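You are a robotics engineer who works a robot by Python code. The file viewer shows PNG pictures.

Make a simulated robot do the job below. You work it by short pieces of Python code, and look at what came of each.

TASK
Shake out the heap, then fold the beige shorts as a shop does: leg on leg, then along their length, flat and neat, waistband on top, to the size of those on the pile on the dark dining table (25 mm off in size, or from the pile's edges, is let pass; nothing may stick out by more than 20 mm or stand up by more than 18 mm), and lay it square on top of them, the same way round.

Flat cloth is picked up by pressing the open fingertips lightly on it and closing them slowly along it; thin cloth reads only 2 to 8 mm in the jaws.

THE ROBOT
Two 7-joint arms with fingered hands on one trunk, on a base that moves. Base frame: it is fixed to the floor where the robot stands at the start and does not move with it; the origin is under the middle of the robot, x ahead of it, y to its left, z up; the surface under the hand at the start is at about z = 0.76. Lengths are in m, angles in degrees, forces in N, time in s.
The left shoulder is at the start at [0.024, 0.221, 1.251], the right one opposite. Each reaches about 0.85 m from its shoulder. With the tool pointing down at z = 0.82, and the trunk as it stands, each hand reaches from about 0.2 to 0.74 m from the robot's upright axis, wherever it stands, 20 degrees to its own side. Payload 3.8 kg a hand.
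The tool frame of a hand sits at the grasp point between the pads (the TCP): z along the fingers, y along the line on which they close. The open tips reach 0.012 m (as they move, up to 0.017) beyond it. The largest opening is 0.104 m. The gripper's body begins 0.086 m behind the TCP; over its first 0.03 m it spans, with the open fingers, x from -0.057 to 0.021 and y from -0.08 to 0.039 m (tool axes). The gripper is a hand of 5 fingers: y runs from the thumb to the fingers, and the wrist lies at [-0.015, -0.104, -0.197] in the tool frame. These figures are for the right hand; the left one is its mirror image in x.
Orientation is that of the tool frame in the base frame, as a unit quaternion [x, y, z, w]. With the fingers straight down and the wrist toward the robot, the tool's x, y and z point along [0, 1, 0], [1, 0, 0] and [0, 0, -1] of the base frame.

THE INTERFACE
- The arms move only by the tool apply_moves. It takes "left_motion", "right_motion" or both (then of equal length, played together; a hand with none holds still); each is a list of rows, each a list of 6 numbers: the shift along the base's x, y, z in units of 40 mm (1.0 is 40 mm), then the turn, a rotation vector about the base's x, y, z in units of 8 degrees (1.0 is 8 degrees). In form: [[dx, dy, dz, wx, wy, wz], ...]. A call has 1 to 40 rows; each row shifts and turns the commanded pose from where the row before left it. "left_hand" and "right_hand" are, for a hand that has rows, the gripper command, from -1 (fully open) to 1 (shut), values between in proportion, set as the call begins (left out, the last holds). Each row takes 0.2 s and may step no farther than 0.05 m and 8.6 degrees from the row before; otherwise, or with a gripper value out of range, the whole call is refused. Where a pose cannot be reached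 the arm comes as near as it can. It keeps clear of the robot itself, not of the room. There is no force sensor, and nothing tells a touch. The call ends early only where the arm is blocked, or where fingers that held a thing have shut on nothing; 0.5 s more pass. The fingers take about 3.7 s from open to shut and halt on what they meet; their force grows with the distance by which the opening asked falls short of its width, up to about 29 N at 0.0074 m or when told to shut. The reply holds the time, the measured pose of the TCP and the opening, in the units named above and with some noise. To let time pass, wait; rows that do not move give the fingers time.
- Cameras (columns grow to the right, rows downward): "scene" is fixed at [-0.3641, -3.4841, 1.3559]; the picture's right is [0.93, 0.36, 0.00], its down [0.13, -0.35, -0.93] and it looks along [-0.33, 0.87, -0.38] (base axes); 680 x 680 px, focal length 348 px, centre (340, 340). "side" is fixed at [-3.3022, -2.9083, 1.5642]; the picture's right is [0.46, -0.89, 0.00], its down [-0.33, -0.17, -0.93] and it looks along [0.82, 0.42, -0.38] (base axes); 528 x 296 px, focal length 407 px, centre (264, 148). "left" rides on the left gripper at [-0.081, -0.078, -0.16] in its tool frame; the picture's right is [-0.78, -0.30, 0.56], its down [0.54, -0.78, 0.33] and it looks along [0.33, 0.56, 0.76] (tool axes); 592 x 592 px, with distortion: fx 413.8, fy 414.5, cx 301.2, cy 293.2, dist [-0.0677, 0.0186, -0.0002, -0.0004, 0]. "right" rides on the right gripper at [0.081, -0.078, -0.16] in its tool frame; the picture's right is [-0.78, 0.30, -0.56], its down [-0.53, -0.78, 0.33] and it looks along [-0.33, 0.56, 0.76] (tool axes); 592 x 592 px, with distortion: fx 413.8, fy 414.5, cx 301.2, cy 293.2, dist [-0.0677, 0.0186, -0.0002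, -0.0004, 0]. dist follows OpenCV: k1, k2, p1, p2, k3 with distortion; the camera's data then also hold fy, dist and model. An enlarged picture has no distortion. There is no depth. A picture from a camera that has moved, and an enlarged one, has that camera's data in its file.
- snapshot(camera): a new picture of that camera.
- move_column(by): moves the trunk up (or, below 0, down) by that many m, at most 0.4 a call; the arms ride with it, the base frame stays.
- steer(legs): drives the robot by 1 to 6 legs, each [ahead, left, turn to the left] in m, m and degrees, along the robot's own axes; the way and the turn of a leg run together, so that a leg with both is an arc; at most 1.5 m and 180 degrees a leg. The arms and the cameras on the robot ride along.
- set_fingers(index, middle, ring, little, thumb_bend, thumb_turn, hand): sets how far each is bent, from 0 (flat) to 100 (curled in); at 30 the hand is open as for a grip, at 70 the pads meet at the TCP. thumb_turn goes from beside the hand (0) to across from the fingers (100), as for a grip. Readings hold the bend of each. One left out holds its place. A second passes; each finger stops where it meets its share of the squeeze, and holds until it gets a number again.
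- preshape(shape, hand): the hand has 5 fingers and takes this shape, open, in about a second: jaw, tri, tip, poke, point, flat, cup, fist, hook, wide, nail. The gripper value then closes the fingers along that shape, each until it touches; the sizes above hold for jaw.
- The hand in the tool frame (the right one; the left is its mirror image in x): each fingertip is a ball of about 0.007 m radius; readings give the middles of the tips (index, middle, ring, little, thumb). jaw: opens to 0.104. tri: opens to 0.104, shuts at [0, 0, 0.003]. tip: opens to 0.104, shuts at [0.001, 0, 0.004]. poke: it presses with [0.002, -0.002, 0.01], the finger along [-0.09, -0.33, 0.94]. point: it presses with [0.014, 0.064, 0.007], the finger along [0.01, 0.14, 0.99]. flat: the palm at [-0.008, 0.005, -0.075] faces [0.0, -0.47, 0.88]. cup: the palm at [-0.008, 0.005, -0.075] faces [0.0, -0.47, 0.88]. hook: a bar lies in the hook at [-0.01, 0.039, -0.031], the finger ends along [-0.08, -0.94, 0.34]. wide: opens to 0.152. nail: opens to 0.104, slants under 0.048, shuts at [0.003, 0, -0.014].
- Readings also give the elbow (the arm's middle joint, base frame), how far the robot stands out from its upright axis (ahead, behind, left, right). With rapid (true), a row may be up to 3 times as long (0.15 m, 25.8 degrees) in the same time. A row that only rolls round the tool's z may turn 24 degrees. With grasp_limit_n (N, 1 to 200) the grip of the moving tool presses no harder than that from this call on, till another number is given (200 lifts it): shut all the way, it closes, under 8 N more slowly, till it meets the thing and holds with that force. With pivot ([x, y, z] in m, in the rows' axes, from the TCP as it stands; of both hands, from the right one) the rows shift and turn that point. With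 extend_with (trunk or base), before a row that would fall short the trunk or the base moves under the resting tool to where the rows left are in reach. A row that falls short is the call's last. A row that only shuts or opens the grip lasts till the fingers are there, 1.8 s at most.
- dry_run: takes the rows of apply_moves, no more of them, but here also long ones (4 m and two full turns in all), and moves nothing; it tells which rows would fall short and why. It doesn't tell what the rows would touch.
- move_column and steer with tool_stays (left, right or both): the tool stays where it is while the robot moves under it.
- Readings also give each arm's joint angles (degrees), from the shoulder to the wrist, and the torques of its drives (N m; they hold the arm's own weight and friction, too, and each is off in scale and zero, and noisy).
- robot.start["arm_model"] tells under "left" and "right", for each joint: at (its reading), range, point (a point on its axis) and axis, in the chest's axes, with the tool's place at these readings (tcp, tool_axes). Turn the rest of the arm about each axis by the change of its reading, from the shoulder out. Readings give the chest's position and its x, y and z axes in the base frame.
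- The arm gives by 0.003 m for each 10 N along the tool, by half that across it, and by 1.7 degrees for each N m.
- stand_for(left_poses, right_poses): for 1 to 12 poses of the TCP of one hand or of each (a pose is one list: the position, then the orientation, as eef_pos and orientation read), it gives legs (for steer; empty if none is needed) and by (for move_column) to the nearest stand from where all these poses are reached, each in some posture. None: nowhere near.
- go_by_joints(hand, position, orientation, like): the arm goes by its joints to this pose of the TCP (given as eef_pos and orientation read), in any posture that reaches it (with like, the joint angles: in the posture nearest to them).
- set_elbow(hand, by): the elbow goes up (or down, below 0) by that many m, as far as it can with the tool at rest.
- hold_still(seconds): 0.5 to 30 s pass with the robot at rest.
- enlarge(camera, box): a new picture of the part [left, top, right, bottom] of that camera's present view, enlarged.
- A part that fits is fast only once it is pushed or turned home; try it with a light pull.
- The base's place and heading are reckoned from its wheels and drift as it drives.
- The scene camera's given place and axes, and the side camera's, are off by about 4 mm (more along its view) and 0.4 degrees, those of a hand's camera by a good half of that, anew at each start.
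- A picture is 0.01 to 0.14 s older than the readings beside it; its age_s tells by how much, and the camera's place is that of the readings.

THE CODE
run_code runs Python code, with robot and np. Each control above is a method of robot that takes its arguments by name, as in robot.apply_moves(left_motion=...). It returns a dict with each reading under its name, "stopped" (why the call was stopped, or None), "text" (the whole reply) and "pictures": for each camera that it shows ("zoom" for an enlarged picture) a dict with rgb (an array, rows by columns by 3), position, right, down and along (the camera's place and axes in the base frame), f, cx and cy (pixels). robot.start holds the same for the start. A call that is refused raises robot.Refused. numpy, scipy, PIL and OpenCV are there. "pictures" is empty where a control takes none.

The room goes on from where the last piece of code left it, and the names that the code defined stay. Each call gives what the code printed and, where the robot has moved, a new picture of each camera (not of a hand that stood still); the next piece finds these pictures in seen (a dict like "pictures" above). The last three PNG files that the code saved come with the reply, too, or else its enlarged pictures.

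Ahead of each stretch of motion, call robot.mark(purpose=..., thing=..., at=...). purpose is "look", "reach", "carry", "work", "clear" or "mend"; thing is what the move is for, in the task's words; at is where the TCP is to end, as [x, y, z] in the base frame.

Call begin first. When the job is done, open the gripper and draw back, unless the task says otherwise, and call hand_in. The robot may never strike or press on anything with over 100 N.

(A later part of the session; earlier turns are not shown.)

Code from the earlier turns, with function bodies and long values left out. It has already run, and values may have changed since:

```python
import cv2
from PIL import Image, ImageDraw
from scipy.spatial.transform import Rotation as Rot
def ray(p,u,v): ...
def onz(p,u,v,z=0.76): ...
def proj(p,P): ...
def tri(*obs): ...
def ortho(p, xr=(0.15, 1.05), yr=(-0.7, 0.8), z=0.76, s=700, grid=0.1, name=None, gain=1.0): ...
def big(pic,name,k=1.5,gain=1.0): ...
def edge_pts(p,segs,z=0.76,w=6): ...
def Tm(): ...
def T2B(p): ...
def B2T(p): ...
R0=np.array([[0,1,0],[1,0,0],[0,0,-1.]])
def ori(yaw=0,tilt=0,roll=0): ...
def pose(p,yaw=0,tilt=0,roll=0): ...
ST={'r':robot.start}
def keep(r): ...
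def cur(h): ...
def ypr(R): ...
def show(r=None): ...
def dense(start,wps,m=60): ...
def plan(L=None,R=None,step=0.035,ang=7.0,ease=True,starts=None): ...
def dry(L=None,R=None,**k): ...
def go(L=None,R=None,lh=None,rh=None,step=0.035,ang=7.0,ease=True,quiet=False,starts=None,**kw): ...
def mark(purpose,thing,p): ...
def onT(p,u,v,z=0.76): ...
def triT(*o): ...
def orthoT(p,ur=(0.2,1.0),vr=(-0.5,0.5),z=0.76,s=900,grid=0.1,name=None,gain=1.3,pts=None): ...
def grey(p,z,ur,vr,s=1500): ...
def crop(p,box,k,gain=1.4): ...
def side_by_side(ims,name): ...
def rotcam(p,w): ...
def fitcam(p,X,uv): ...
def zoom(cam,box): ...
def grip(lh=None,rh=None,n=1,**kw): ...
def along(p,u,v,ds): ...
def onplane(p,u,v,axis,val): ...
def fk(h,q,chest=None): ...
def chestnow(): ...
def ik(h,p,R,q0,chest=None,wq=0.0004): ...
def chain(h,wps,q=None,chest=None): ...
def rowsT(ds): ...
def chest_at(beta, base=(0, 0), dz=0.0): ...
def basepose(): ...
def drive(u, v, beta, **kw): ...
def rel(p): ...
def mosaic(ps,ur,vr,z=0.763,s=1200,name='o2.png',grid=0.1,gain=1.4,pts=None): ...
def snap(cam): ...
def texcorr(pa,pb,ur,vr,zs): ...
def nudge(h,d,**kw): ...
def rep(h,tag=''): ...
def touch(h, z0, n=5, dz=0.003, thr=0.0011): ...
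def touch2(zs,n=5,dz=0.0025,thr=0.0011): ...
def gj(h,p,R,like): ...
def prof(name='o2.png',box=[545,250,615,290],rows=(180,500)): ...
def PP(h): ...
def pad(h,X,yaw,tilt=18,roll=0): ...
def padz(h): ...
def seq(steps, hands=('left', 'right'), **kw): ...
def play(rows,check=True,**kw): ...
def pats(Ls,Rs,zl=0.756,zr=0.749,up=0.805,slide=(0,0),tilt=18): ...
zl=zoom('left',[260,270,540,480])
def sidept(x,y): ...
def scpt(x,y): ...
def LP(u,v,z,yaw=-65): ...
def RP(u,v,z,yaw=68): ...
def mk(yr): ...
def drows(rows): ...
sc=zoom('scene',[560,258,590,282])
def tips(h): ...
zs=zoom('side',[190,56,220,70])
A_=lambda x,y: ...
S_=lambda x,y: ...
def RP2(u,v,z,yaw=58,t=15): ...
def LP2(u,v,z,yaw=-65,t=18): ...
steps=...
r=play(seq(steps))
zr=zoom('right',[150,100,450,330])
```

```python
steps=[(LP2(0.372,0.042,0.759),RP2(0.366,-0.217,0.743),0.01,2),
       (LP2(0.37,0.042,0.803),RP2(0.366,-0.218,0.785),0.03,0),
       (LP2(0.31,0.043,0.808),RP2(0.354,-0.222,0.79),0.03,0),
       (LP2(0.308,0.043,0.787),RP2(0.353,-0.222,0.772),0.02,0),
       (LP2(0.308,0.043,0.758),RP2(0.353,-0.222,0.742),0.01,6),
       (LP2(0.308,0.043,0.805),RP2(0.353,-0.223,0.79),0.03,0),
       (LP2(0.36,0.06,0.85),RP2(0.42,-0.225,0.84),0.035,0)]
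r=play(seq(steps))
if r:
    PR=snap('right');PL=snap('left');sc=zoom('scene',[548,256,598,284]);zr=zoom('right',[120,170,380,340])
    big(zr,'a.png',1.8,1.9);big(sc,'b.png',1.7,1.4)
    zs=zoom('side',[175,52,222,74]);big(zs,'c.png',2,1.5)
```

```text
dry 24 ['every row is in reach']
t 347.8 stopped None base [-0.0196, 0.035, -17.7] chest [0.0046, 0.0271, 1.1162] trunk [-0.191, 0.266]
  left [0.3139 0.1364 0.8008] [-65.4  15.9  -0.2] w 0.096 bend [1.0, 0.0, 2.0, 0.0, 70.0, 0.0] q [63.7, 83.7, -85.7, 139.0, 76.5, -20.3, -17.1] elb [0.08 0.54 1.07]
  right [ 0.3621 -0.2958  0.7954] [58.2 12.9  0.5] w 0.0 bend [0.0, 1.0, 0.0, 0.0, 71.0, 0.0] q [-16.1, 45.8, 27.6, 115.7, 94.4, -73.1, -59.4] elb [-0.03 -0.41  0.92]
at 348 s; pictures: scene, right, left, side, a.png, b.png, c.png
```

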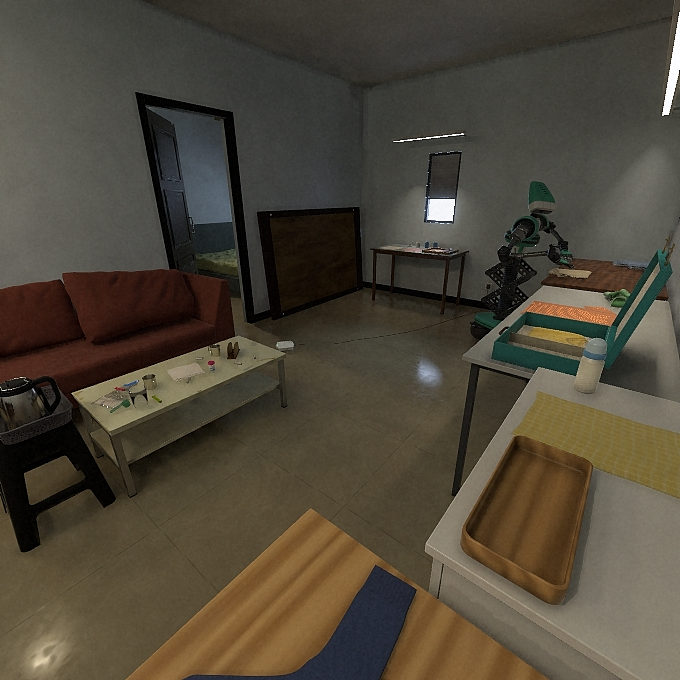

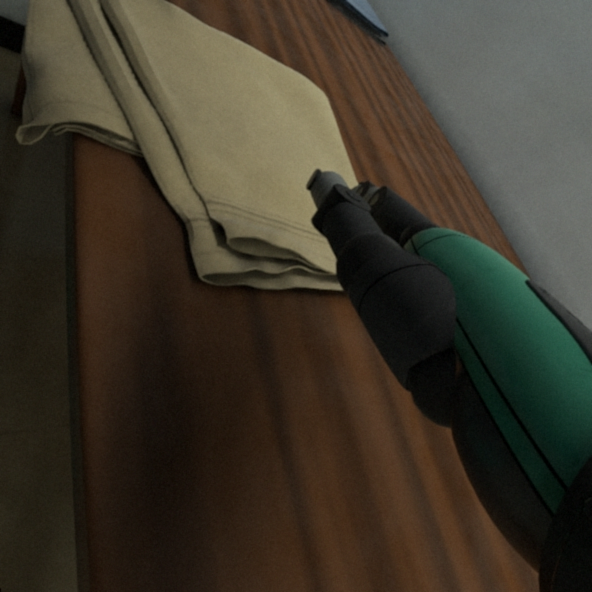

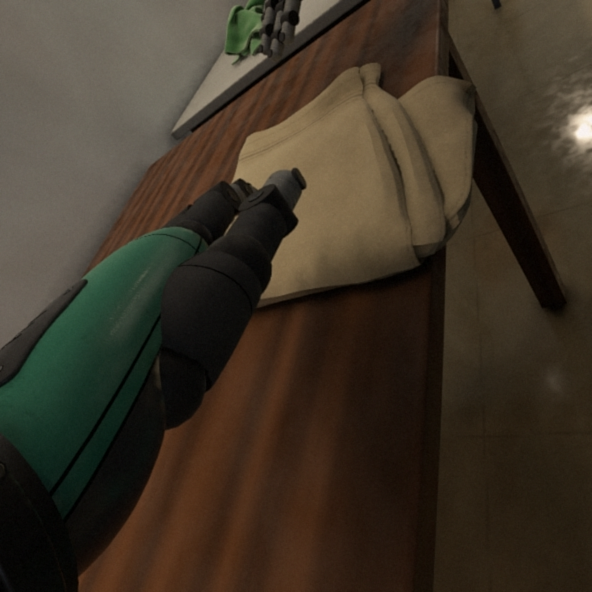

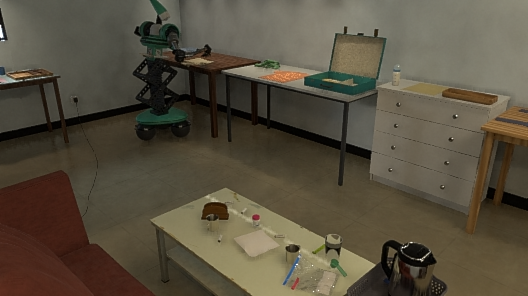

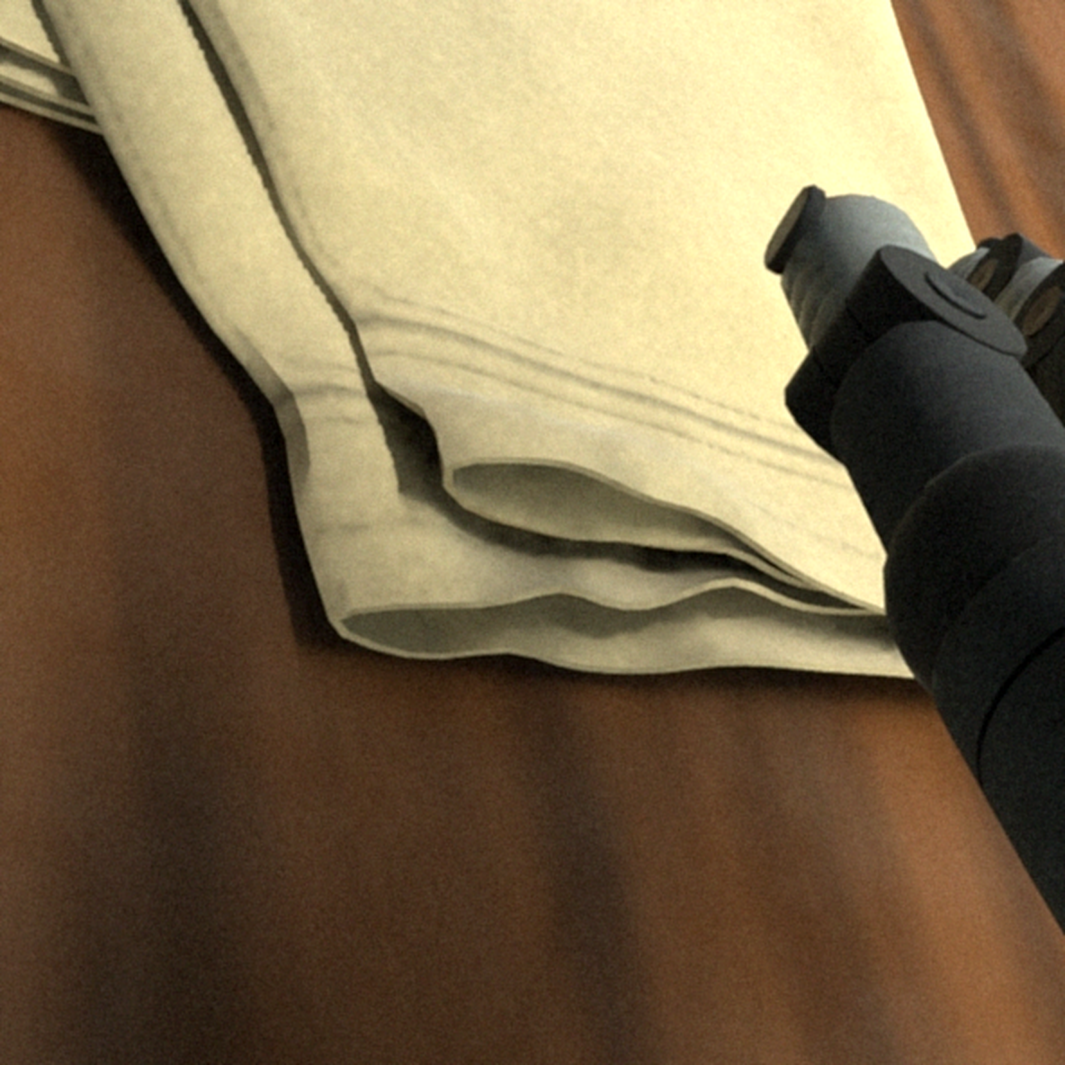

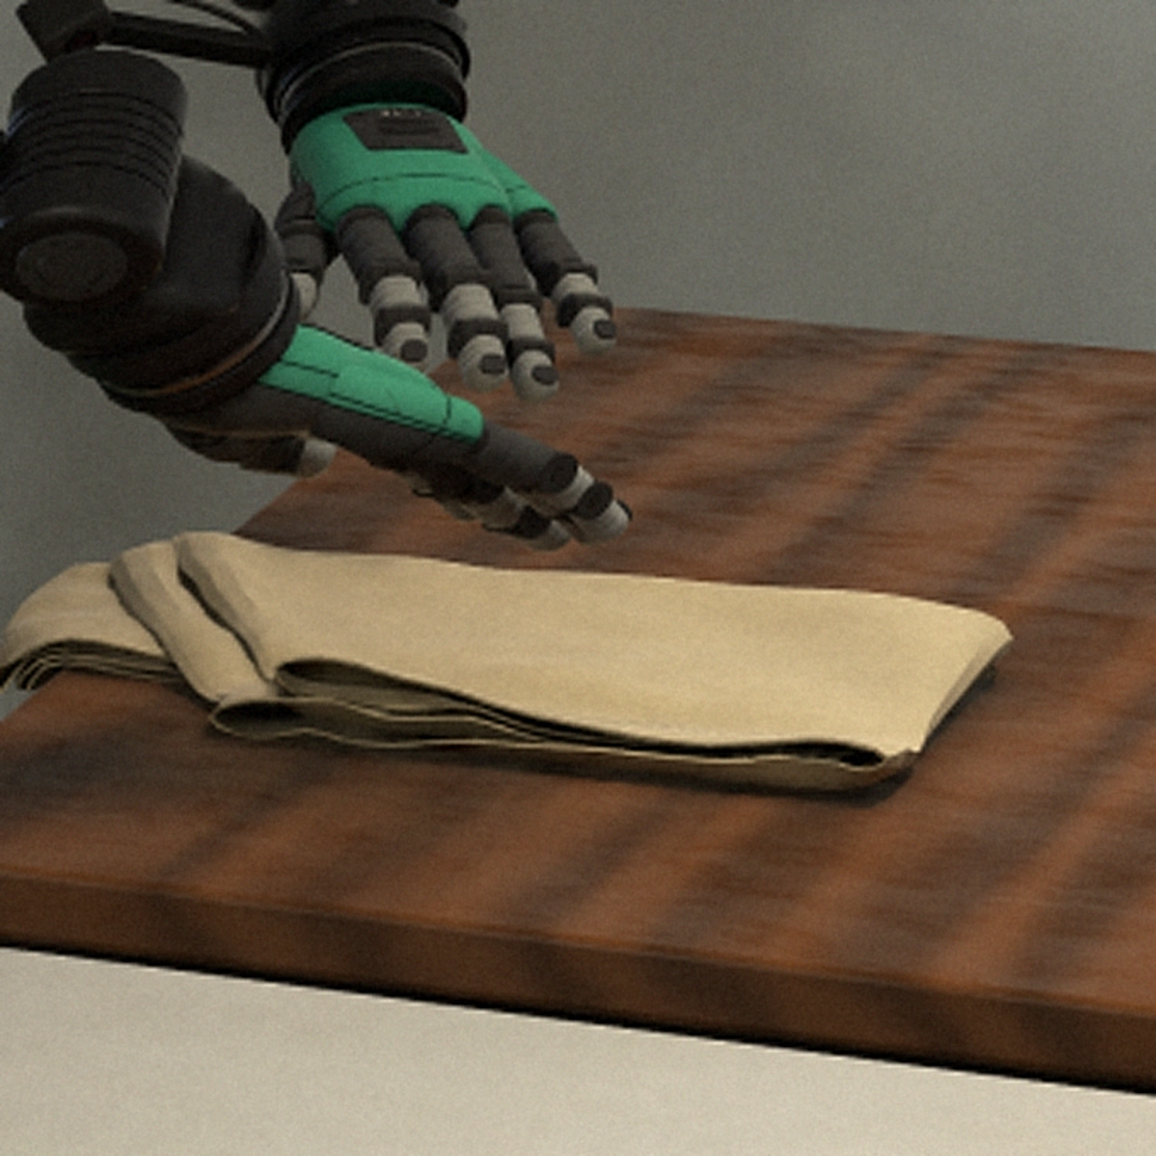

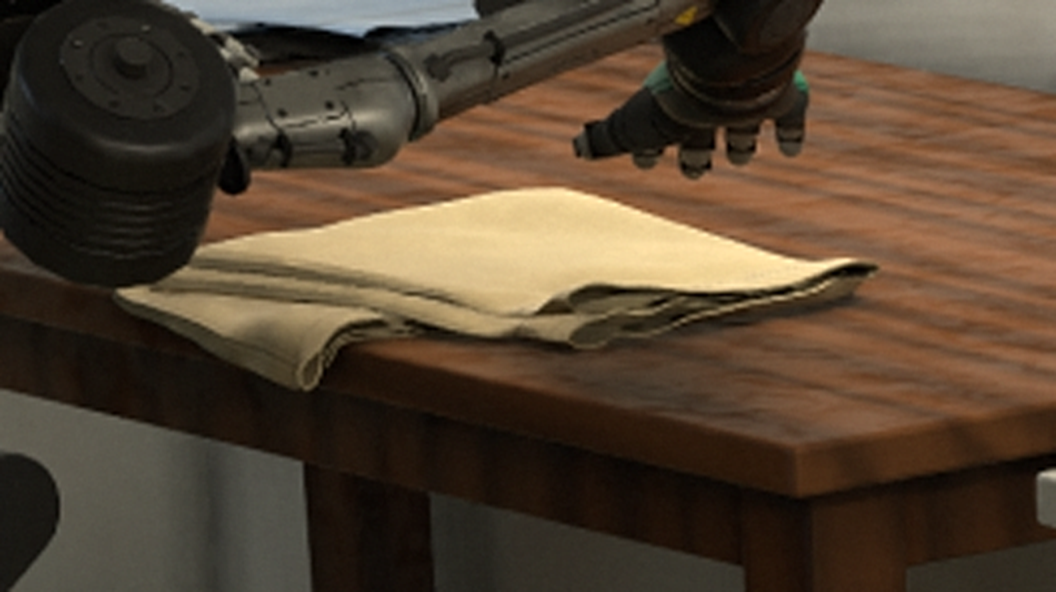

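```python
orthoT(PL,(0.2,0.65),(-0.3,0.15),0.763,2200,0.05,'a.png',1.6)
orthoT(PR,(0.2,0.65),(-0.3,0.15),0.761,2200,0.05,'b.png',1.8)
print(B2T(PL['position']),B2T(PR['position']))
for x,y in ((262,306),(330,290),(415,268)): print([np.round(onT(PL,x,y,z),3) for z in (0.759,0.765)])
for x,y in ((205,283),(260,290),(340,292),(140,154),(18,140)): print([np.round(onT(PR,x,y,z),3) for z in (0.759,0.765)])
A_=lambda x,y:(zr,x/1.8,y/1.8);S_=lambda x,y:(sc,x/1.7,y/1.7)
for n,a,b in (('up top',(550,461),(320,659)),('up side',(447,478),(277,672)),('low side',(340,628),(213,715)),('low bottom',(620,673),(385,746))):
    print(n,triT(A_(*a),S_(*b)))
```

```text
[0.19066273 0.21007002 0.934     ] [ 0.2359259 -0.3478232  0.9342   ]
[array([0.415, 0.05 , 0.759]), array([0.407, 0.055, 0.765])]
[array([0.348, 0.052, 0.759]), array([0.343, 0.058, 0.765])]
[array([0.285, 0.053, 0.759]), array([0.282, 0.058, 0.765])]
[array([ 0.347, -0.227,  0.759]), array([ 0.343, -0.231,  0.765])]
[array([ 0.385, -0.227,  0.759]), array([ 0.38 , -0.231,  0.765])]
[array([ 0.46 , -0.22 ,  0.759]), array([ 0.453, -0.225,  0.765])]
[array([ 0.318, -0.136,  0.759]), array([ 0.315, -0.143,  0.765])]
[array([ 0.253, -0.152,  0.759]), array([ 0.252, -0.159,  0.765])]
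up top (array([ 0.3618, -0.2139,  0.7887]), [0.0024, 0.0024])
up side (array([ 0.3498, -0.2141,  0.7822]), [0.0016, 0.0016])
low side (array([ 0.3367, -0.2319,  0.7689]), [0.002, 0.002])
low bottom (array([ 0.3874, -0.2299,  0.7642]), [0.0012, 0.0012])
at 348 s; pictures: a.png, b.png
```

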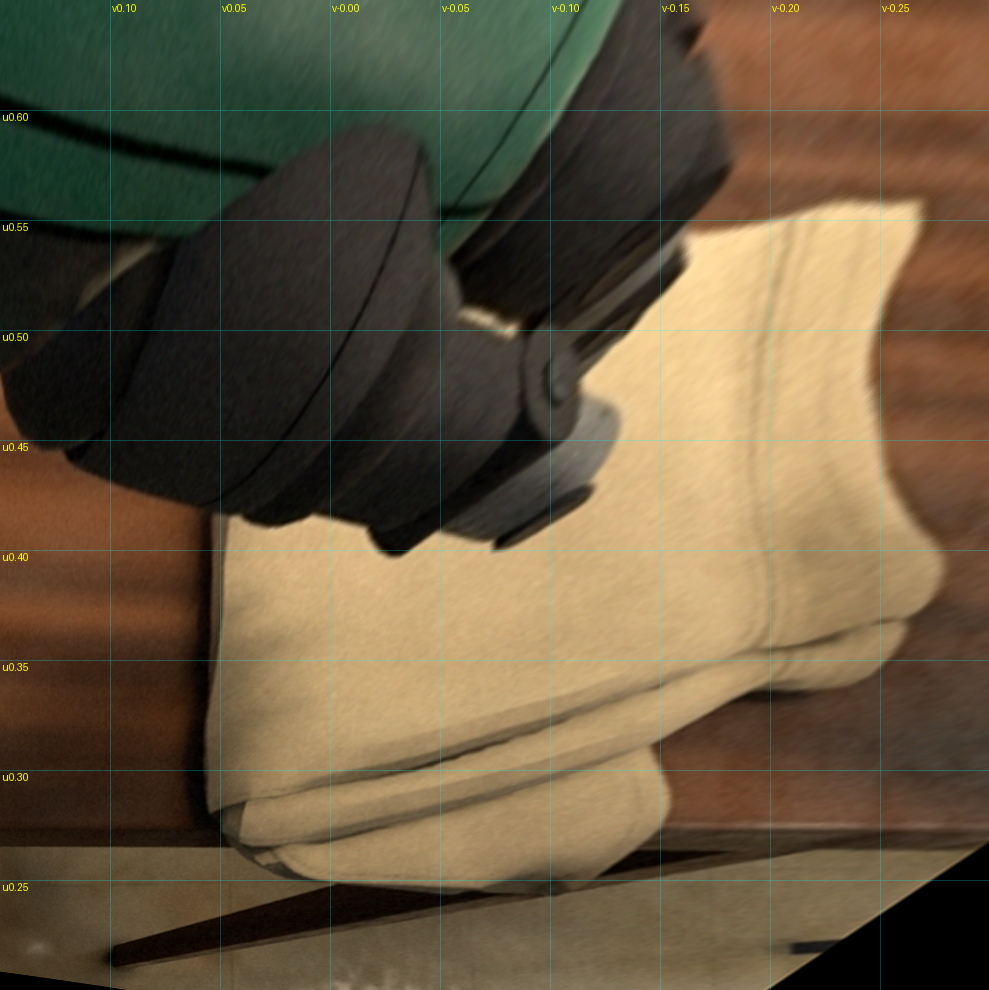

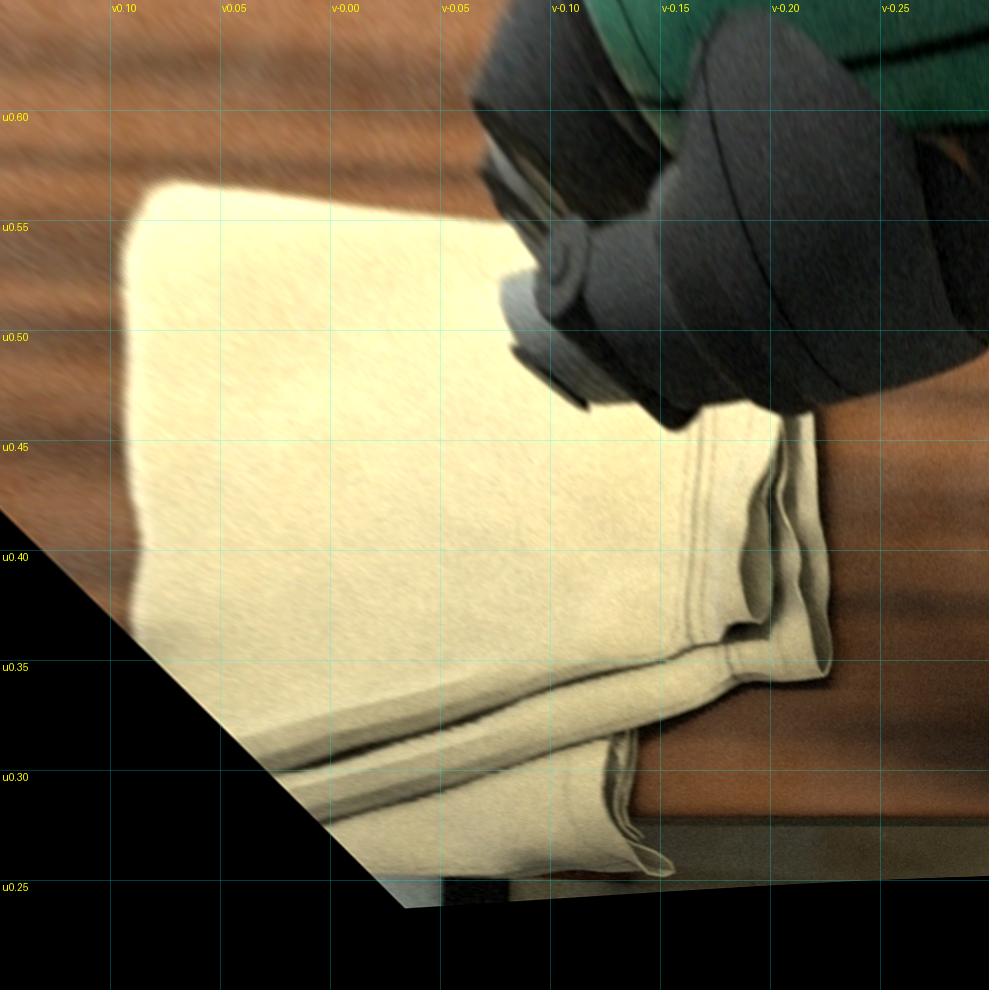

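```python
r=ST['r']; print(r['stands out'],r['chest axes'],chestnow())
sc=zoom('scene',[460,200,600,350]);
im=np.clip(sc['rgb']*1.7,0,255).astype(np.uint8);im=cv2.resize(im,None,fx=1.6,fy=1.6,interpolation=cv2.INTER_CUBIC)
for u in (0.0,0.1,0.2,0.272):
    a=proj(sc,T2B((u,0.027,0.0)));b=proj(sc,T2B((u,0.027,1.1)));a=np.ravel(a)[:2]*1.6;b=np.ravel(b)[:2]*1.6
    cv2.line(im,tuple(int(x) for x in a),tuple(int(x) for x in b),(255,255,0),1)
for z in (0.2,0.4,0.6,0.67,0.757,0.9):
    a=proj(sc,T2B((-0.1,0.027,z)));b=proj(sc,T2B((0.3,0.027,z)));a=np.ravel(a)[:2]*1.6;b=np.ravel(b)[:2]*1.6
    cv2.line(im,tuple(int(x) for x in a),tuple(int(x) for x in b),(0,255,255),1)
Image.fromarray(im).save('a.png')
zs=zoom('side',[125,20,235,145]);big(zs,'b.png',2,1.6)
```

```text
[0.48, 0.37, 0.57, 0.51] [[0.9364, -0.2986, -0.1845], [0.3039, 0.9527, 0.0001], [0.1758, -0.0562, 0.9828]] (array([-0.00395203,  0.02720205,  1.1162    ]), array([[ 9.82849686e-01, -3.62911044e-03,  1.84563738e-01],
       [ 3.66264791e-03,  9.99989665e-01,  5.53687911e-04],
       [-1.84500000e-01,  1.00000000e-04,  9.82800000e-01]]))
at 348 s; pictures: a.png, b.png
```

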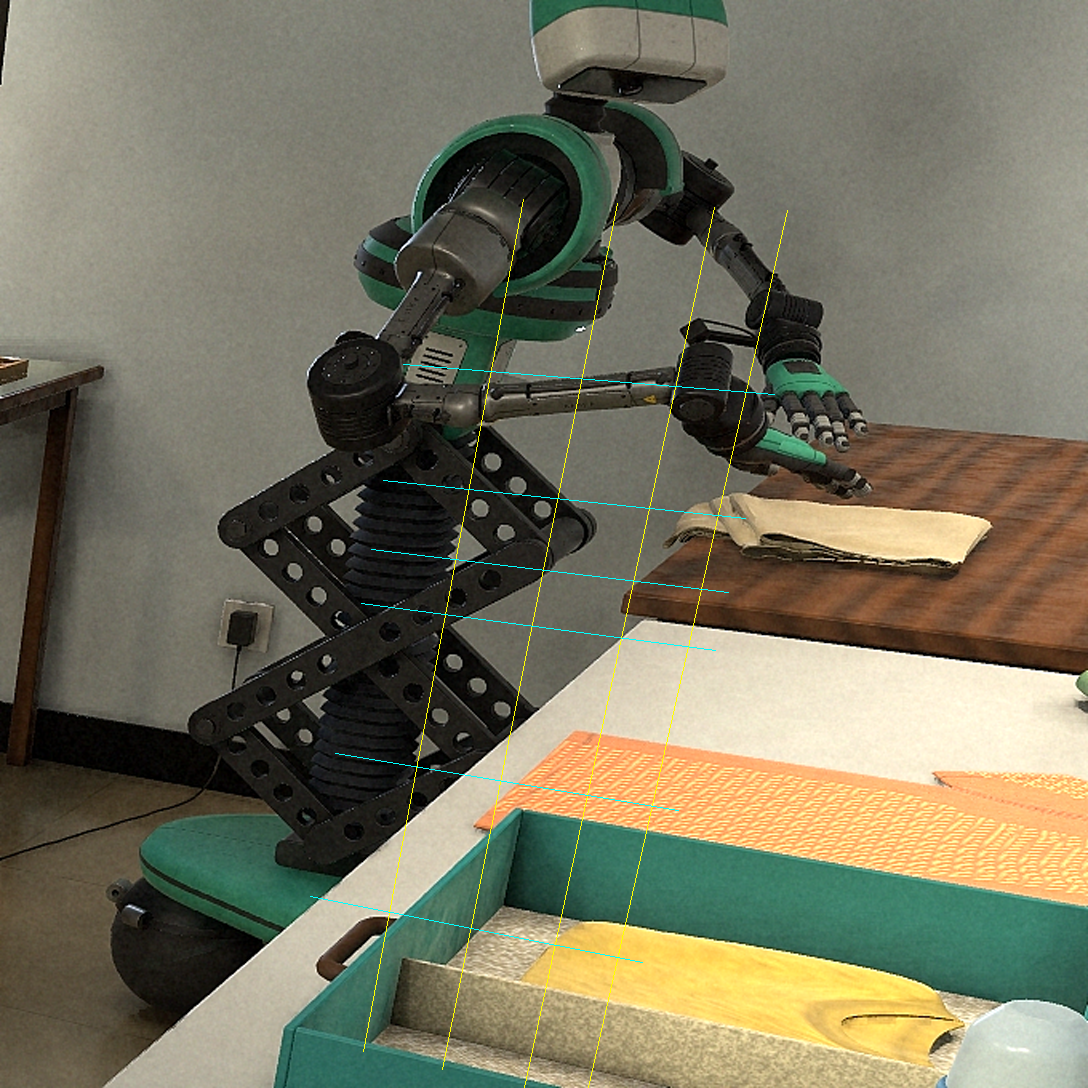

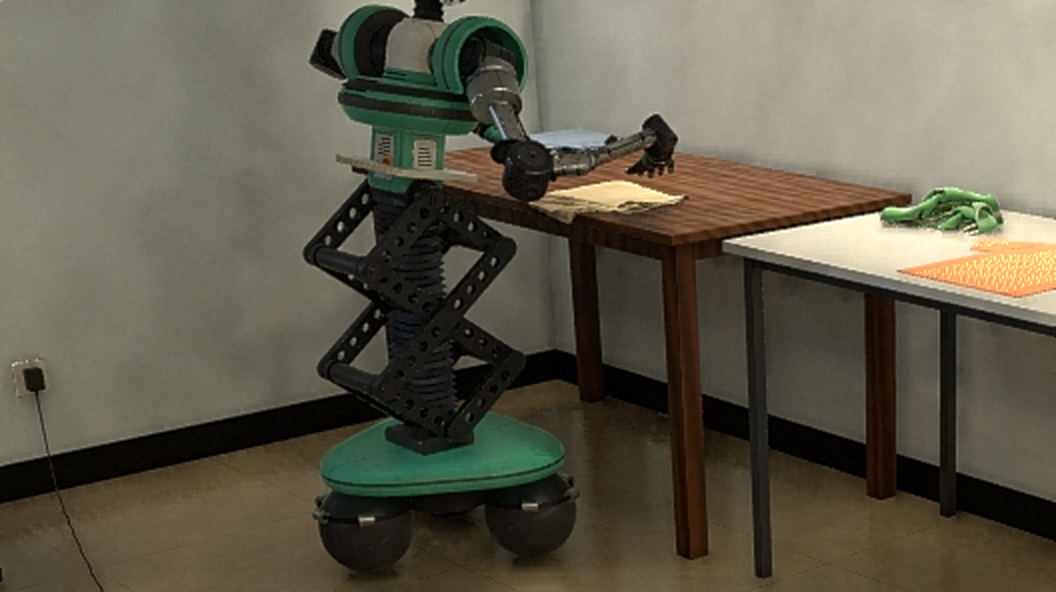

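```python
print(zs['rgb'].shape)
f=lambda x,y,z:np.round(onT(zs,x/2,y/2,z),3)
print('rear wheel centre',[f(366,529,z) for z in (0.10,0.11)],'FR wheel',[f(530,513,z) for z in (0.10,0.11)],'FL bottom',f(447,514,0.0),'rear bottom',f(366,571,0.0),'FR bottom',f(530,556,0))
print('left near leg foot',f(577,399,0),f(590,403,0),f(605,400,0),' right near leg',f(677,553,0),f(692,559,0),f(708,555,0))
for h in ('left','right'):
    P,Rr,pts=fk(h,ST['r'][h+'_joint angles']);print(h,pts[:2].round(3))
print(robot.start['chest position'],robot.start['chest axes'],robot.start['stands out'])
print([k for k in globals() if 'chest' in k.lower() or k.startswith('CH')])
```

```text
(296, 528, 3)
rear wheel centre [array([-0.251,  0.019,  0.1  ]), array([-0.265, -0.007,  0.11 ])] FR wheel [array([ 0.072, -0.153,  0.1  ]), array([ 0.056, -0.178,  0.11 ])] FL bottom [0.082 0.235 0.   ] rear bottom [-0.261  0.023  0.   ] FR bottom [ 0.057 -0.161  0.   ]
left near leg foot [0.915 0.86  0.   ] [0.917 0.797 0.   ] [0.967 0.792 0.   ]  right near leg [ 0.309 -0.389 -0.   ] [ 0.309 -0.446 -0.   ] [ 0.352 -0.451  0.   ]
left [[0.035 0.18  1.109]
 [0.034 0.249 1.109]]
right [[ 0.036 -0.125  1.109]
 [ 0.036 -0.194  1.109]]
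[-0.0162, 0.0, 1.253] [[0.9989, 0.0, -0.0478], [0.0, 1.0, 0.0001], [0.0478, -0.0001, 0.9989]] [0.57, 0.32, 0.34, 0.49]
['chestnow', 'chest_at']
at 348 s; pictures: none, as the robot has not moved
```

```python
print('wall floor line',f(555,377,0),f(300,424,0),f(50,480,0))
def og(yaw,tilt,roll):
    # tilt about the fold line first, then roll about the horizontal closing axis, then yaw
    return Rot.from_matrix(Tm()@(Rot.from_euler('Z',yaw,degrees=True)*Rot.from_euler('X',roll,degrees=True)*Rot.from_euler('Y',-tilt,degrees=True)).as_matrix()@R0)
for nm,R_,s in (('L',og(-80,10,25),1),('R',og(80,-8,-25),-1)):
    M=Tm().T@R_.as_matrix();print(nm,'z',M[:,2].round(2),'y',M[:,1].round(2),'wrist',(M@np.array([0.015*s,-0.104,-0.197])).round(3),'cam',(M@np.array([-0.081*s,-0.078,-0.16])).round(3))
```

```text
wall floor line [1.013 1.113 0.   ] [0.211 1.21  0.   ] [-0.498  1.208  0.   ]
L z [ 0.44 -0.1  -0.89] y [ 0.1  -0.98  0.16] wrist [-0.084  0.124  0.166] cam [-0.15   0.08   0.096]
R z [ 0.39 -0.21 -0.9 ] y [ 0.23  0.97 -0.13] wrist [-0.087 -0.061  0.196] cam [-0.152 -0.029  0.119]
at 348 s; pictures: none, as the robot has not moved
```

```python
def sw(h,p,R,ch):
    s=1 if h=='left' else -1
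    M=Tm().T@R.as_matrix();w=np.array(p)+M@np.array([0.015*s,-0.104,-0.197])
    sh=ch[0]+ch[1]@np.array([0.04,0.221*s,0.0]);return np.linalg.norm(w-sh)
for dz in (-0.035,-0.106,-0.16):
  for vb in (0.5,0.55,0.6):
    ch=chest_at(0,(0.055,vb),dz)
    Ls=[((0.858,0.53,1.07),og(-65,15,42)),((0.858,0.66,0.95),og(-70,20,40)),((0.858,0.775,0.805),og(-72,28,40)),((0.858,0.84,0.805),og(-72,28,40))]
    Rs=[((0.713,0.53,1.07),og(72,0,-30)),((0.713,0.66,0.95),og(72,0,-32)),((0.713,0.775,0.805),og(70,-5,-35)),((0.713,0.83,0.805),og(66,10,-35))]
    print(dz,vb,[round(sw('left',p,R,ch),3) for p,R in Ls],[round(sw('right',p,R,ch),3) for p,R in Rs])
ch=chest_at(0,(0.055,0.56),-0.106)
chain('left',Ls,[70,20,-60,70,70,-60,-20],ch);chain('right',Rs,[70,20,-60,70,70,-60,-20],ch)
```

```text
-0.035 0.5 [np.float64(0.604), np.float64(0.611), np.float64(0.683), np.float64(0.706)] [np.float64(0.534), np.float64(0.57), np.float64(0.663), np.float64(0.67)]
-0.035 0.55 [np.float64(0.614), np.float64(0.608), np.float64(0.67), np.float64(0.688)] [np.float64(0.52), np.float64(0.545), np.float64(0.63), np.float64(0.637)]
-0.035 0.6 [np.float64(0.628), np.float64(0.609), np.float64(0.66), np.float64(0.674)] [np.float64(0.51), np.float64(0.523), np.float64(0.599), np.float64(0.606)]
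-0.106 0.5 [np.float64(0.602), np.float64(0.593), np.float64(0.649), np.float64(0.672)] [np.float64(0.542), np.float64(0.562), np.float64(0.639), np.float64(0.645)]
-0.106 0.55 [np.float64(0.612), np.float64(0.589), np.float64(0.634), np.float64(0.653)] [np.float64(0.528), np.float64(0.536), np.float64(0.605), np.float64(0.61)]
-0.106 0.6 [np.float64(0.626), np.float64(0.59), np.float64(0.624), np.float64(0.638)] [np.float64(0.518), np.float64(0.513), np.float64(0.573), np.float64(0.577)]
-0.16 0.5 [np.float64(0.607), np.float64(0.585), np.float64(0.627), np.float64(0.651)] [np.float64(0.555), np.float64(0.562), np.float64(0.627), np.float64(0.631)]
-0.16 0.55 [np.float64(0.617), np.float64(0.582), np.float64(0.612), np.float64(0.632)] [np.float64(0.541), np.float64(0.536), np.float64(0.592), np.float64(0.595)]
-0.16 0.6 [np.float64(0.631), np.float64(0.583), np.float64(0.601), np.float64(0.616)] [np.float64(0.531), np.float64(0.514), np.float64(0.56), np.float64(0.561)]
l [0.86 0.53 1.07] q [111.  -2. -54.  30.  72. -51. -60.] err 0.000 0.0 elb [0.42 0.75 1.09] wr [0.7  0.63 1.2 ]
l [0.86 0.66 0.95] q [ 89.  19. -44.  49.  86. -53. -82.] err 0.000 0.0 elb [0.41 0.86 0.99] wr [0.72 0.79 1.07]
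l [0.86 0.78 0.8 ] q [  87.   16.  -27.   11.  103.  -64. -132.] err 0.005 1.3 elb [0.41 0.85 0.98] wr [0.73 0.93 0.91]
l [0.86 0.84 0.8 ] q [  86.   21.  -25.   11.  103.  -67. -134.] err 0.014 3.9 elb [0.41 0.87 0.98] wr [0.71 0.98 0.91]
r [0.71 0.53 1.07] q [105.  20. -54.  76.  70. -81. -32.] err 0.000 0.0 elb [0.42 0.26 1.06] wr [0.6  0.46 1.25]
r [0.71 0.66 0.95] q [ 97.   7. -64.  74.  55. -68. -20.] err 0.000 0.0 elb [0.43 0.33 1.01] wr [0.59 0.59 1.13]
r [0.71 0.78 0.8 ] q [ 90. -19. -77.  43.  40. -55. -12.] err 0.000 0.0 elb [0.4  0.46 0.98] wr [0.58 0.73 0.98]
r [0.71 0.83 0.8 ] q [ 88. -21. -78.  40.  38. -40.  -8.] err 0.000 0.0 elb [0.39 0.47 0.97] wr [0.58 0.74 0.96]
at 348 s; pictures: none, as the robot has not moved
```

```python
mark('reach','beige shorts, folded: the fold end',(0.39,0.035,0.80))
keep(robot.preshape(shape='jaw',hand='left'));keep(robot.preshape(shape='jaw',hand='right'));show()
RL0=og(-88,15,30);RR0=og(82,-6,-20)
Lw=[((0.39,0.12,0.85),og(-75,16,12)),((0.458,0.05,0.835),RL0),((0.458,0.036,0.80),RL0),((0.458,0.036,0.775),RL0)]
Rw=[((0.36,-0.17,0.86),og(66,6,-6)),((0.32,0.01,0.835),RR0),((0.317,0.037,0.80),RR0),((0.317,0.037,0.772),RR0)]
d=dry(Lw,Rw)
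chain('left',Lw);chain('right',Rw)
```

```text
t 349.6 stopped None base [-0.0196, 0.035, -17.7] chest [0.0043, 0.0273, 1.1163] trunk [-0.191, 0.266]
  left [0.3135 0.1365 0.8005] [-65.3  16.   -0.2] w 0.1037 bend [30.0, 30.0, 30.0, 31.0, 30.0, 97.0] q [63.6, 83.8, -85.7, 139.0, 76.2, -20.1, -16.9] elb [0.08 0.54 1.07]
  right [ 0.3615 -0.2959  0.795 ] [58.2 13.   0.4] w 0.1 bend [30.0, 29.0, 26.0, 29.0, 32.0, 92.0] q [-16.3, 45.6, 27.7, 115.7, 94.3, -73.0, -59.6] elb [-0.03 -0.41  0.92]
dry 13 every row is in reach
left fingertips at the last pose, as now bent (base frame): [[0.42, -0.158, 0.782], [0.435, -0.163, 0.79], [0.446, -0.167, 0.802], [0.453, -0.16, 0.825], [0.471, -0.054, 0.759]]
right fingertips at the last pose, as now bent (base frame): [[0.337, -0.009, 0.761], [0.352, -0.015, 0.766], [0.368, -0.016, 0.776], [0.372, -0.026, 0.799], [0.283, -0.107, 0.77]]
l [0.39 0.12 0.85] q [ 72.  74. -79. 131.  88. -30. -33.] err 0.000 0.0 elb [0.13 0.52 1.06] wr [0.33 0.26 1.01]
l [0.46 0.05 0.84] q [ 74.  55. -82. 117.  79. -27. -47.] err 0.000 0.0 elb [0.2  0.47 1.03] wr [0.38 0.2  0.98]
l [0.46 0.04 0.8 ] q [ 70.  52. -84. 114.  74. -24. -46.] err 0.000 0.0 elb [0.21 0.46 1.01] wr [0.38 0.19 0.95]
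l [0.46 0.04 0.78] q [ 68.  50. -85. 111.  74. -22. -48.] err 0.000 0.0 elb [0.21 0.46 1.  ] wr [0.38 0.19 0.92]
r [ 0.36 -0.17  0.86] q [ -0.  52.   9. 136.  78. -74. -34.] err 0.000 0.0 elb [ 0.03 -0.43  0.93] wr [ 0.31 -0.28  1.05]
r [0.32 0.01 0.84] q [ 24.  26. -41. 141.  30. -92. -25.] err 0.000 0.0 elb [ 0.12 -0.3   0.85] wr [ 0.25 -0.06  1.03]
r [0.32 0.04 0.8 ] q [ 22.  24. -47. 137.  23. -87. -25.] err 0.000 0.0 elb [ 0.11 -0.29  0.84] wr [ 0.25 -0.04  1.  ]
r [0.32 0.04 0.77] q [ 20.  26. -48. 134.  21. -82. -26.] err 0.000 0.0 elb [ 0.1  -0.3   0.84] wr [ 0.25 -0.04  0.97]
at 350 s; pictures: scene, right, left, side
```

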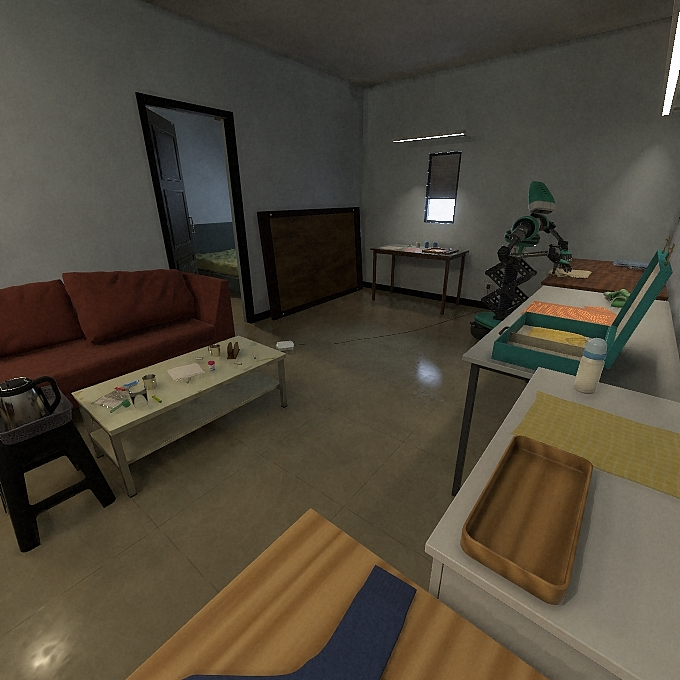

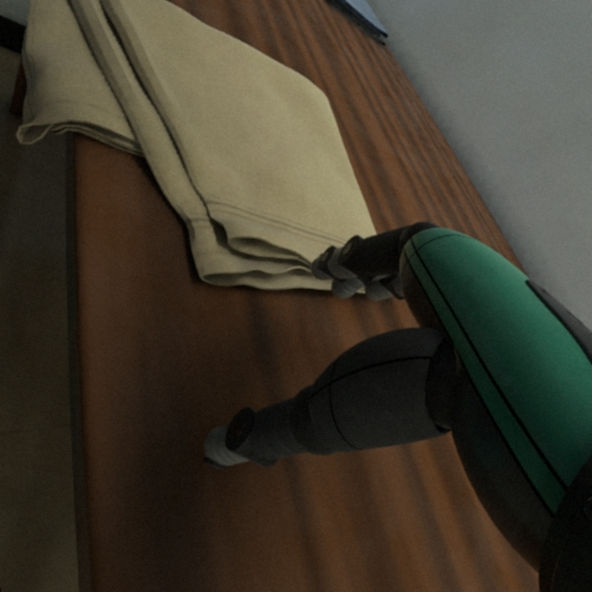

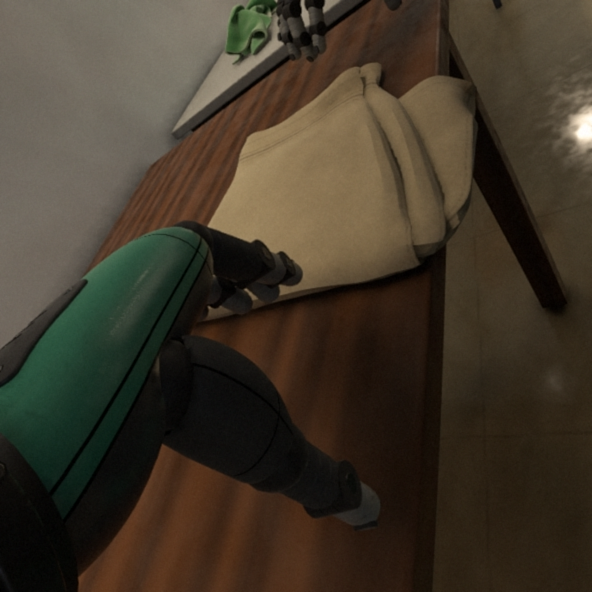

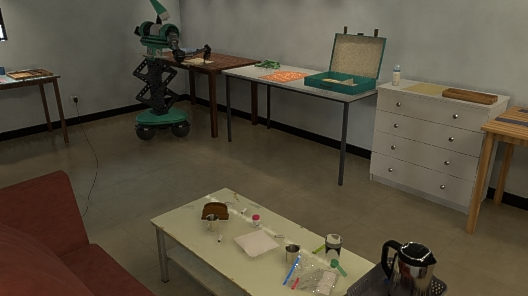

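```python
mark('reach','beige shorts, folded: the fold end',(0.39,0.036,0.80))
r=go(Lw[:3],Rw[:3],lh=0.0,rh=0.0)
print(tips('left'),tips('right'))
d=dry([((0.458,0.036,0.775),og(-88,23,30)),((0.50,0.0,0.93),og(-80,26,35)),((0.72,-0.03,1.10),og(-68,28,44)),((0.72,0.1,0.9),og(-70,28,44))],
      [((0.317,0.037,0.772),og(82,-12,-20)),((0.359,0.0,0.93),og(80,0,-24)),((0.579,-0.03,1.10),og(74,8,-30)),((0.579,0.1,0.9),og(70,0,-35))])
PL=snap('left');PR=snap('right')
prof('c.png',[545,245,615,290],(100,450))
```

```text
t 353.1 stopped None base [-0.0196, 0.035, -17.7] chest [0.0043, 0.0274, 1.1165] trunk [-0.191, 0.266]
  left [0.4582 0.0357 0.7997] [-95.5  13.2  30.8] w 0.0521 bend [50.0, 50.0, 50.0, 50.0, 50.0, 100.0] q [72.5, 51.7, -86.2, 113.6, 74.5, -22.6, -45.2] elb [0.21 0.46 1.01]
  right [0.3173 0.037  0.7998] [ 79.9  -5.4 -20.4] w 0.0514 bend [50.0, 50.0, 50.0, 50.0, 50.0, 100.0] q [31.9, 31.2, -54.9, 136.7, 27.2, -82.5, -15.7] elb [ 0.15 -0.32  0.87]
[[0.452 0.002 0.801]
 [0.466 0.004 0.81 ]
 [0.478 0.003 0.821]
 [0.485 0.006 0.839]
 [0.463 0.069 0.789]] [[0.318 0.069 0.791]
 [0.335 0.067 0.797]
 [0.349 0.067 0.806]
 [0.359 0.068 0.822]
 [0.312 0.003 0.801]]
dry 22 every row is in reach
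left fingertips at the last pose, as now bent (base frame): [[0.705, -0.158, 0.904], [0.717, -0.157, 0.916], [0.726, -0.156, 0.93], [0.729, -0.152, 0.949], [0.729, -0.097, 0.887]]
right fingertips at the last pose, as now bent (base frame): [[0.6, -0.055, 0.893], [0.611, -0.064, 0.902], [0.621, -0.07, 0.915], [0.626, -0.072, 0.934], [0.562, -0.111, 0.897]]
at 353 s; pictures: scene, right, left, side, c.png
```

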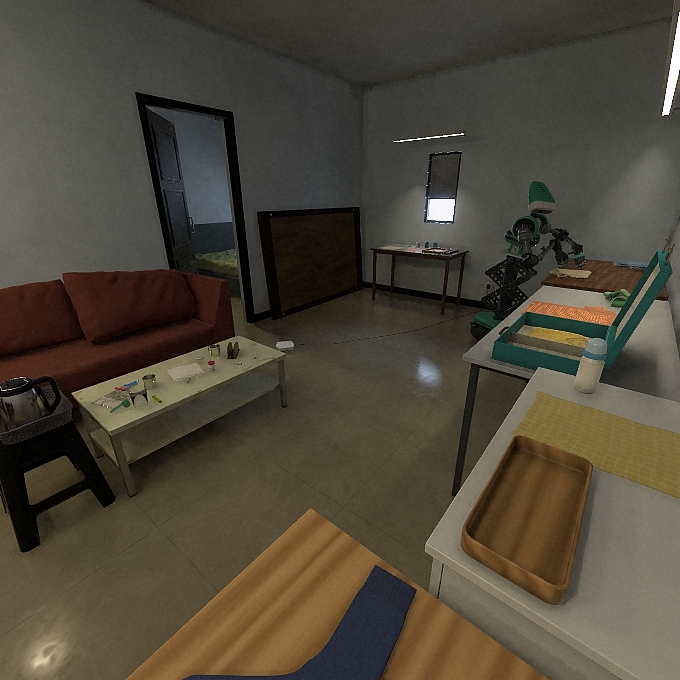

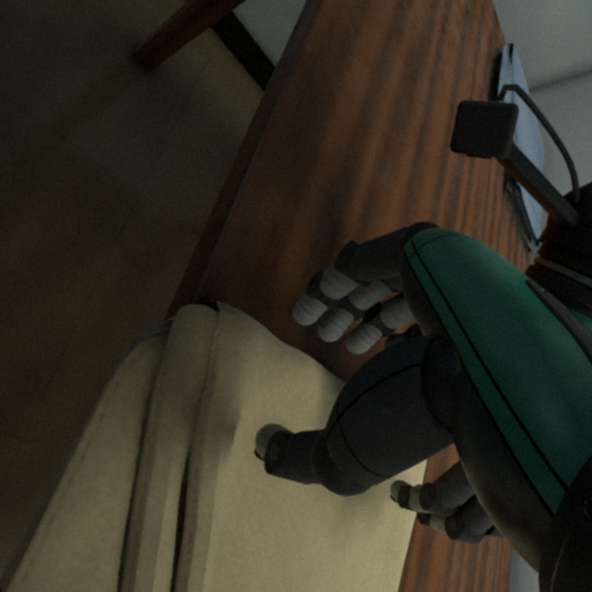

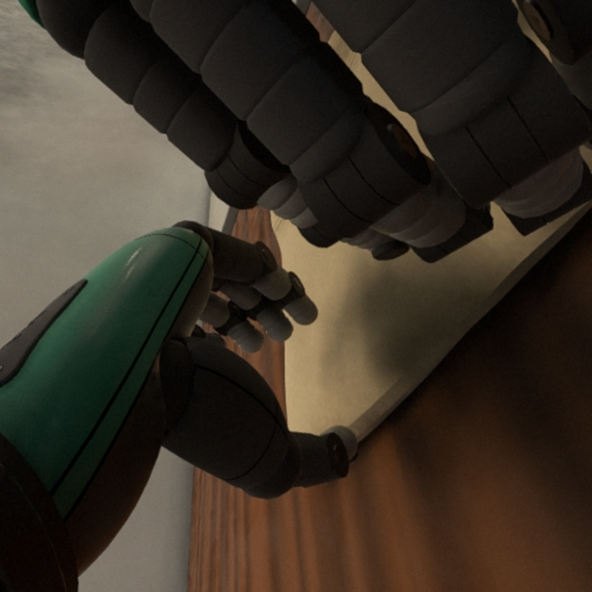

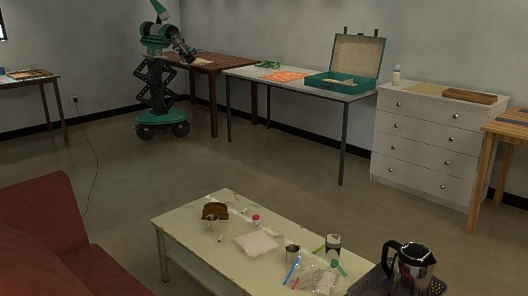

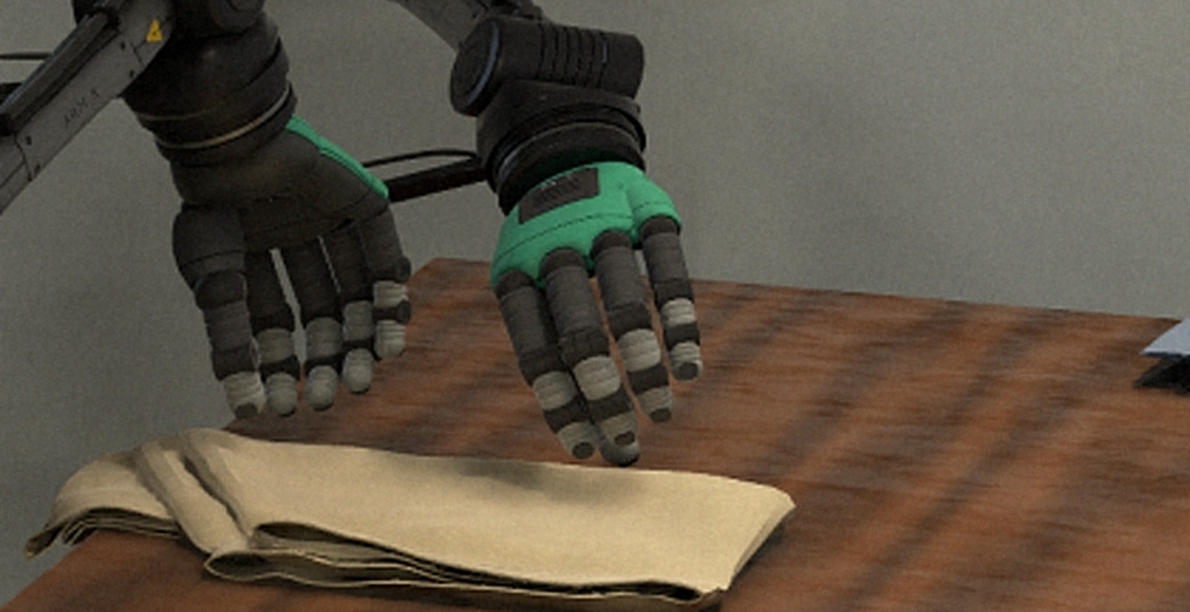

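```python
mark('reach','beige shorts, folded: the fold end',(0.39,0.036,0.77))
r=go([((0.458,0.035,0.7735),RL0)],[((0.317,0.037,0.7665),RR0)],step=0.01)
print(tips('left'),tips('right'));rep('left','l');rep('right','r')
zl=zoom('left',[220,240,520,520]);big(zl,'a.png',1.4,2.0)
prof('c.png',[548,252,600,286],(100,450))
```

```text
t 354.5 stopped None base [-0.0197, 0.035, -17.7] chest [0.0026, 0.0277, 1.117] trunk [-0.191, 0.266]
  left [0.4579 0.0356 0.7775] [-95.5  12.6  31.4] w 0.0517 bend [50.0, 50.0, 50.0, 50.0, 50.0, 100.0] q [70.2, 50.4, -87.0, 111.3, 71.9, -20.8, -45.7] elb [0.21 0.46 1.01]
  right [0.316  0.0378 0.7711] [ 79.9  -5.2 -20.2] w 0.0514 bend [51.0, 50.0, 50.0, 50.0, 50.0, 100.0] q [29.4, 32.6, -56.6, 133.9, 24.7, -77.2, -16.6] elb [ 0.13 -0.33  0.87]
[[0.452 0.002 0.779]
 [0.466 0.004 0.788]
 [0.478 0.003 0.798]
 [0.485 0.005 0.817]
 [0.465 0.067 0.769]] [[0.317 0.069 0.764]
 [0.334 0.068 0.769]
 [0.348 0.068 0.778]
 [0.358 0.069 0.794]
 [0.311 0.004 0.772]]
Traceback (most recent call last):
  File "code117", line 3, in <module>
    print(tips('left'),tips('right'));rep('left','l');rep('right','r')
                                      ~~~^^^^^^^^^^^^
  File "code50", line 5, in rep
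    r=ST['r'];t=B2T(tips(r,h))
                    ~~~~^^^^^
TypeError: tips() takes 1 positional argument but 2 were given
at 354 s; pictures: scene, right, left, side
```

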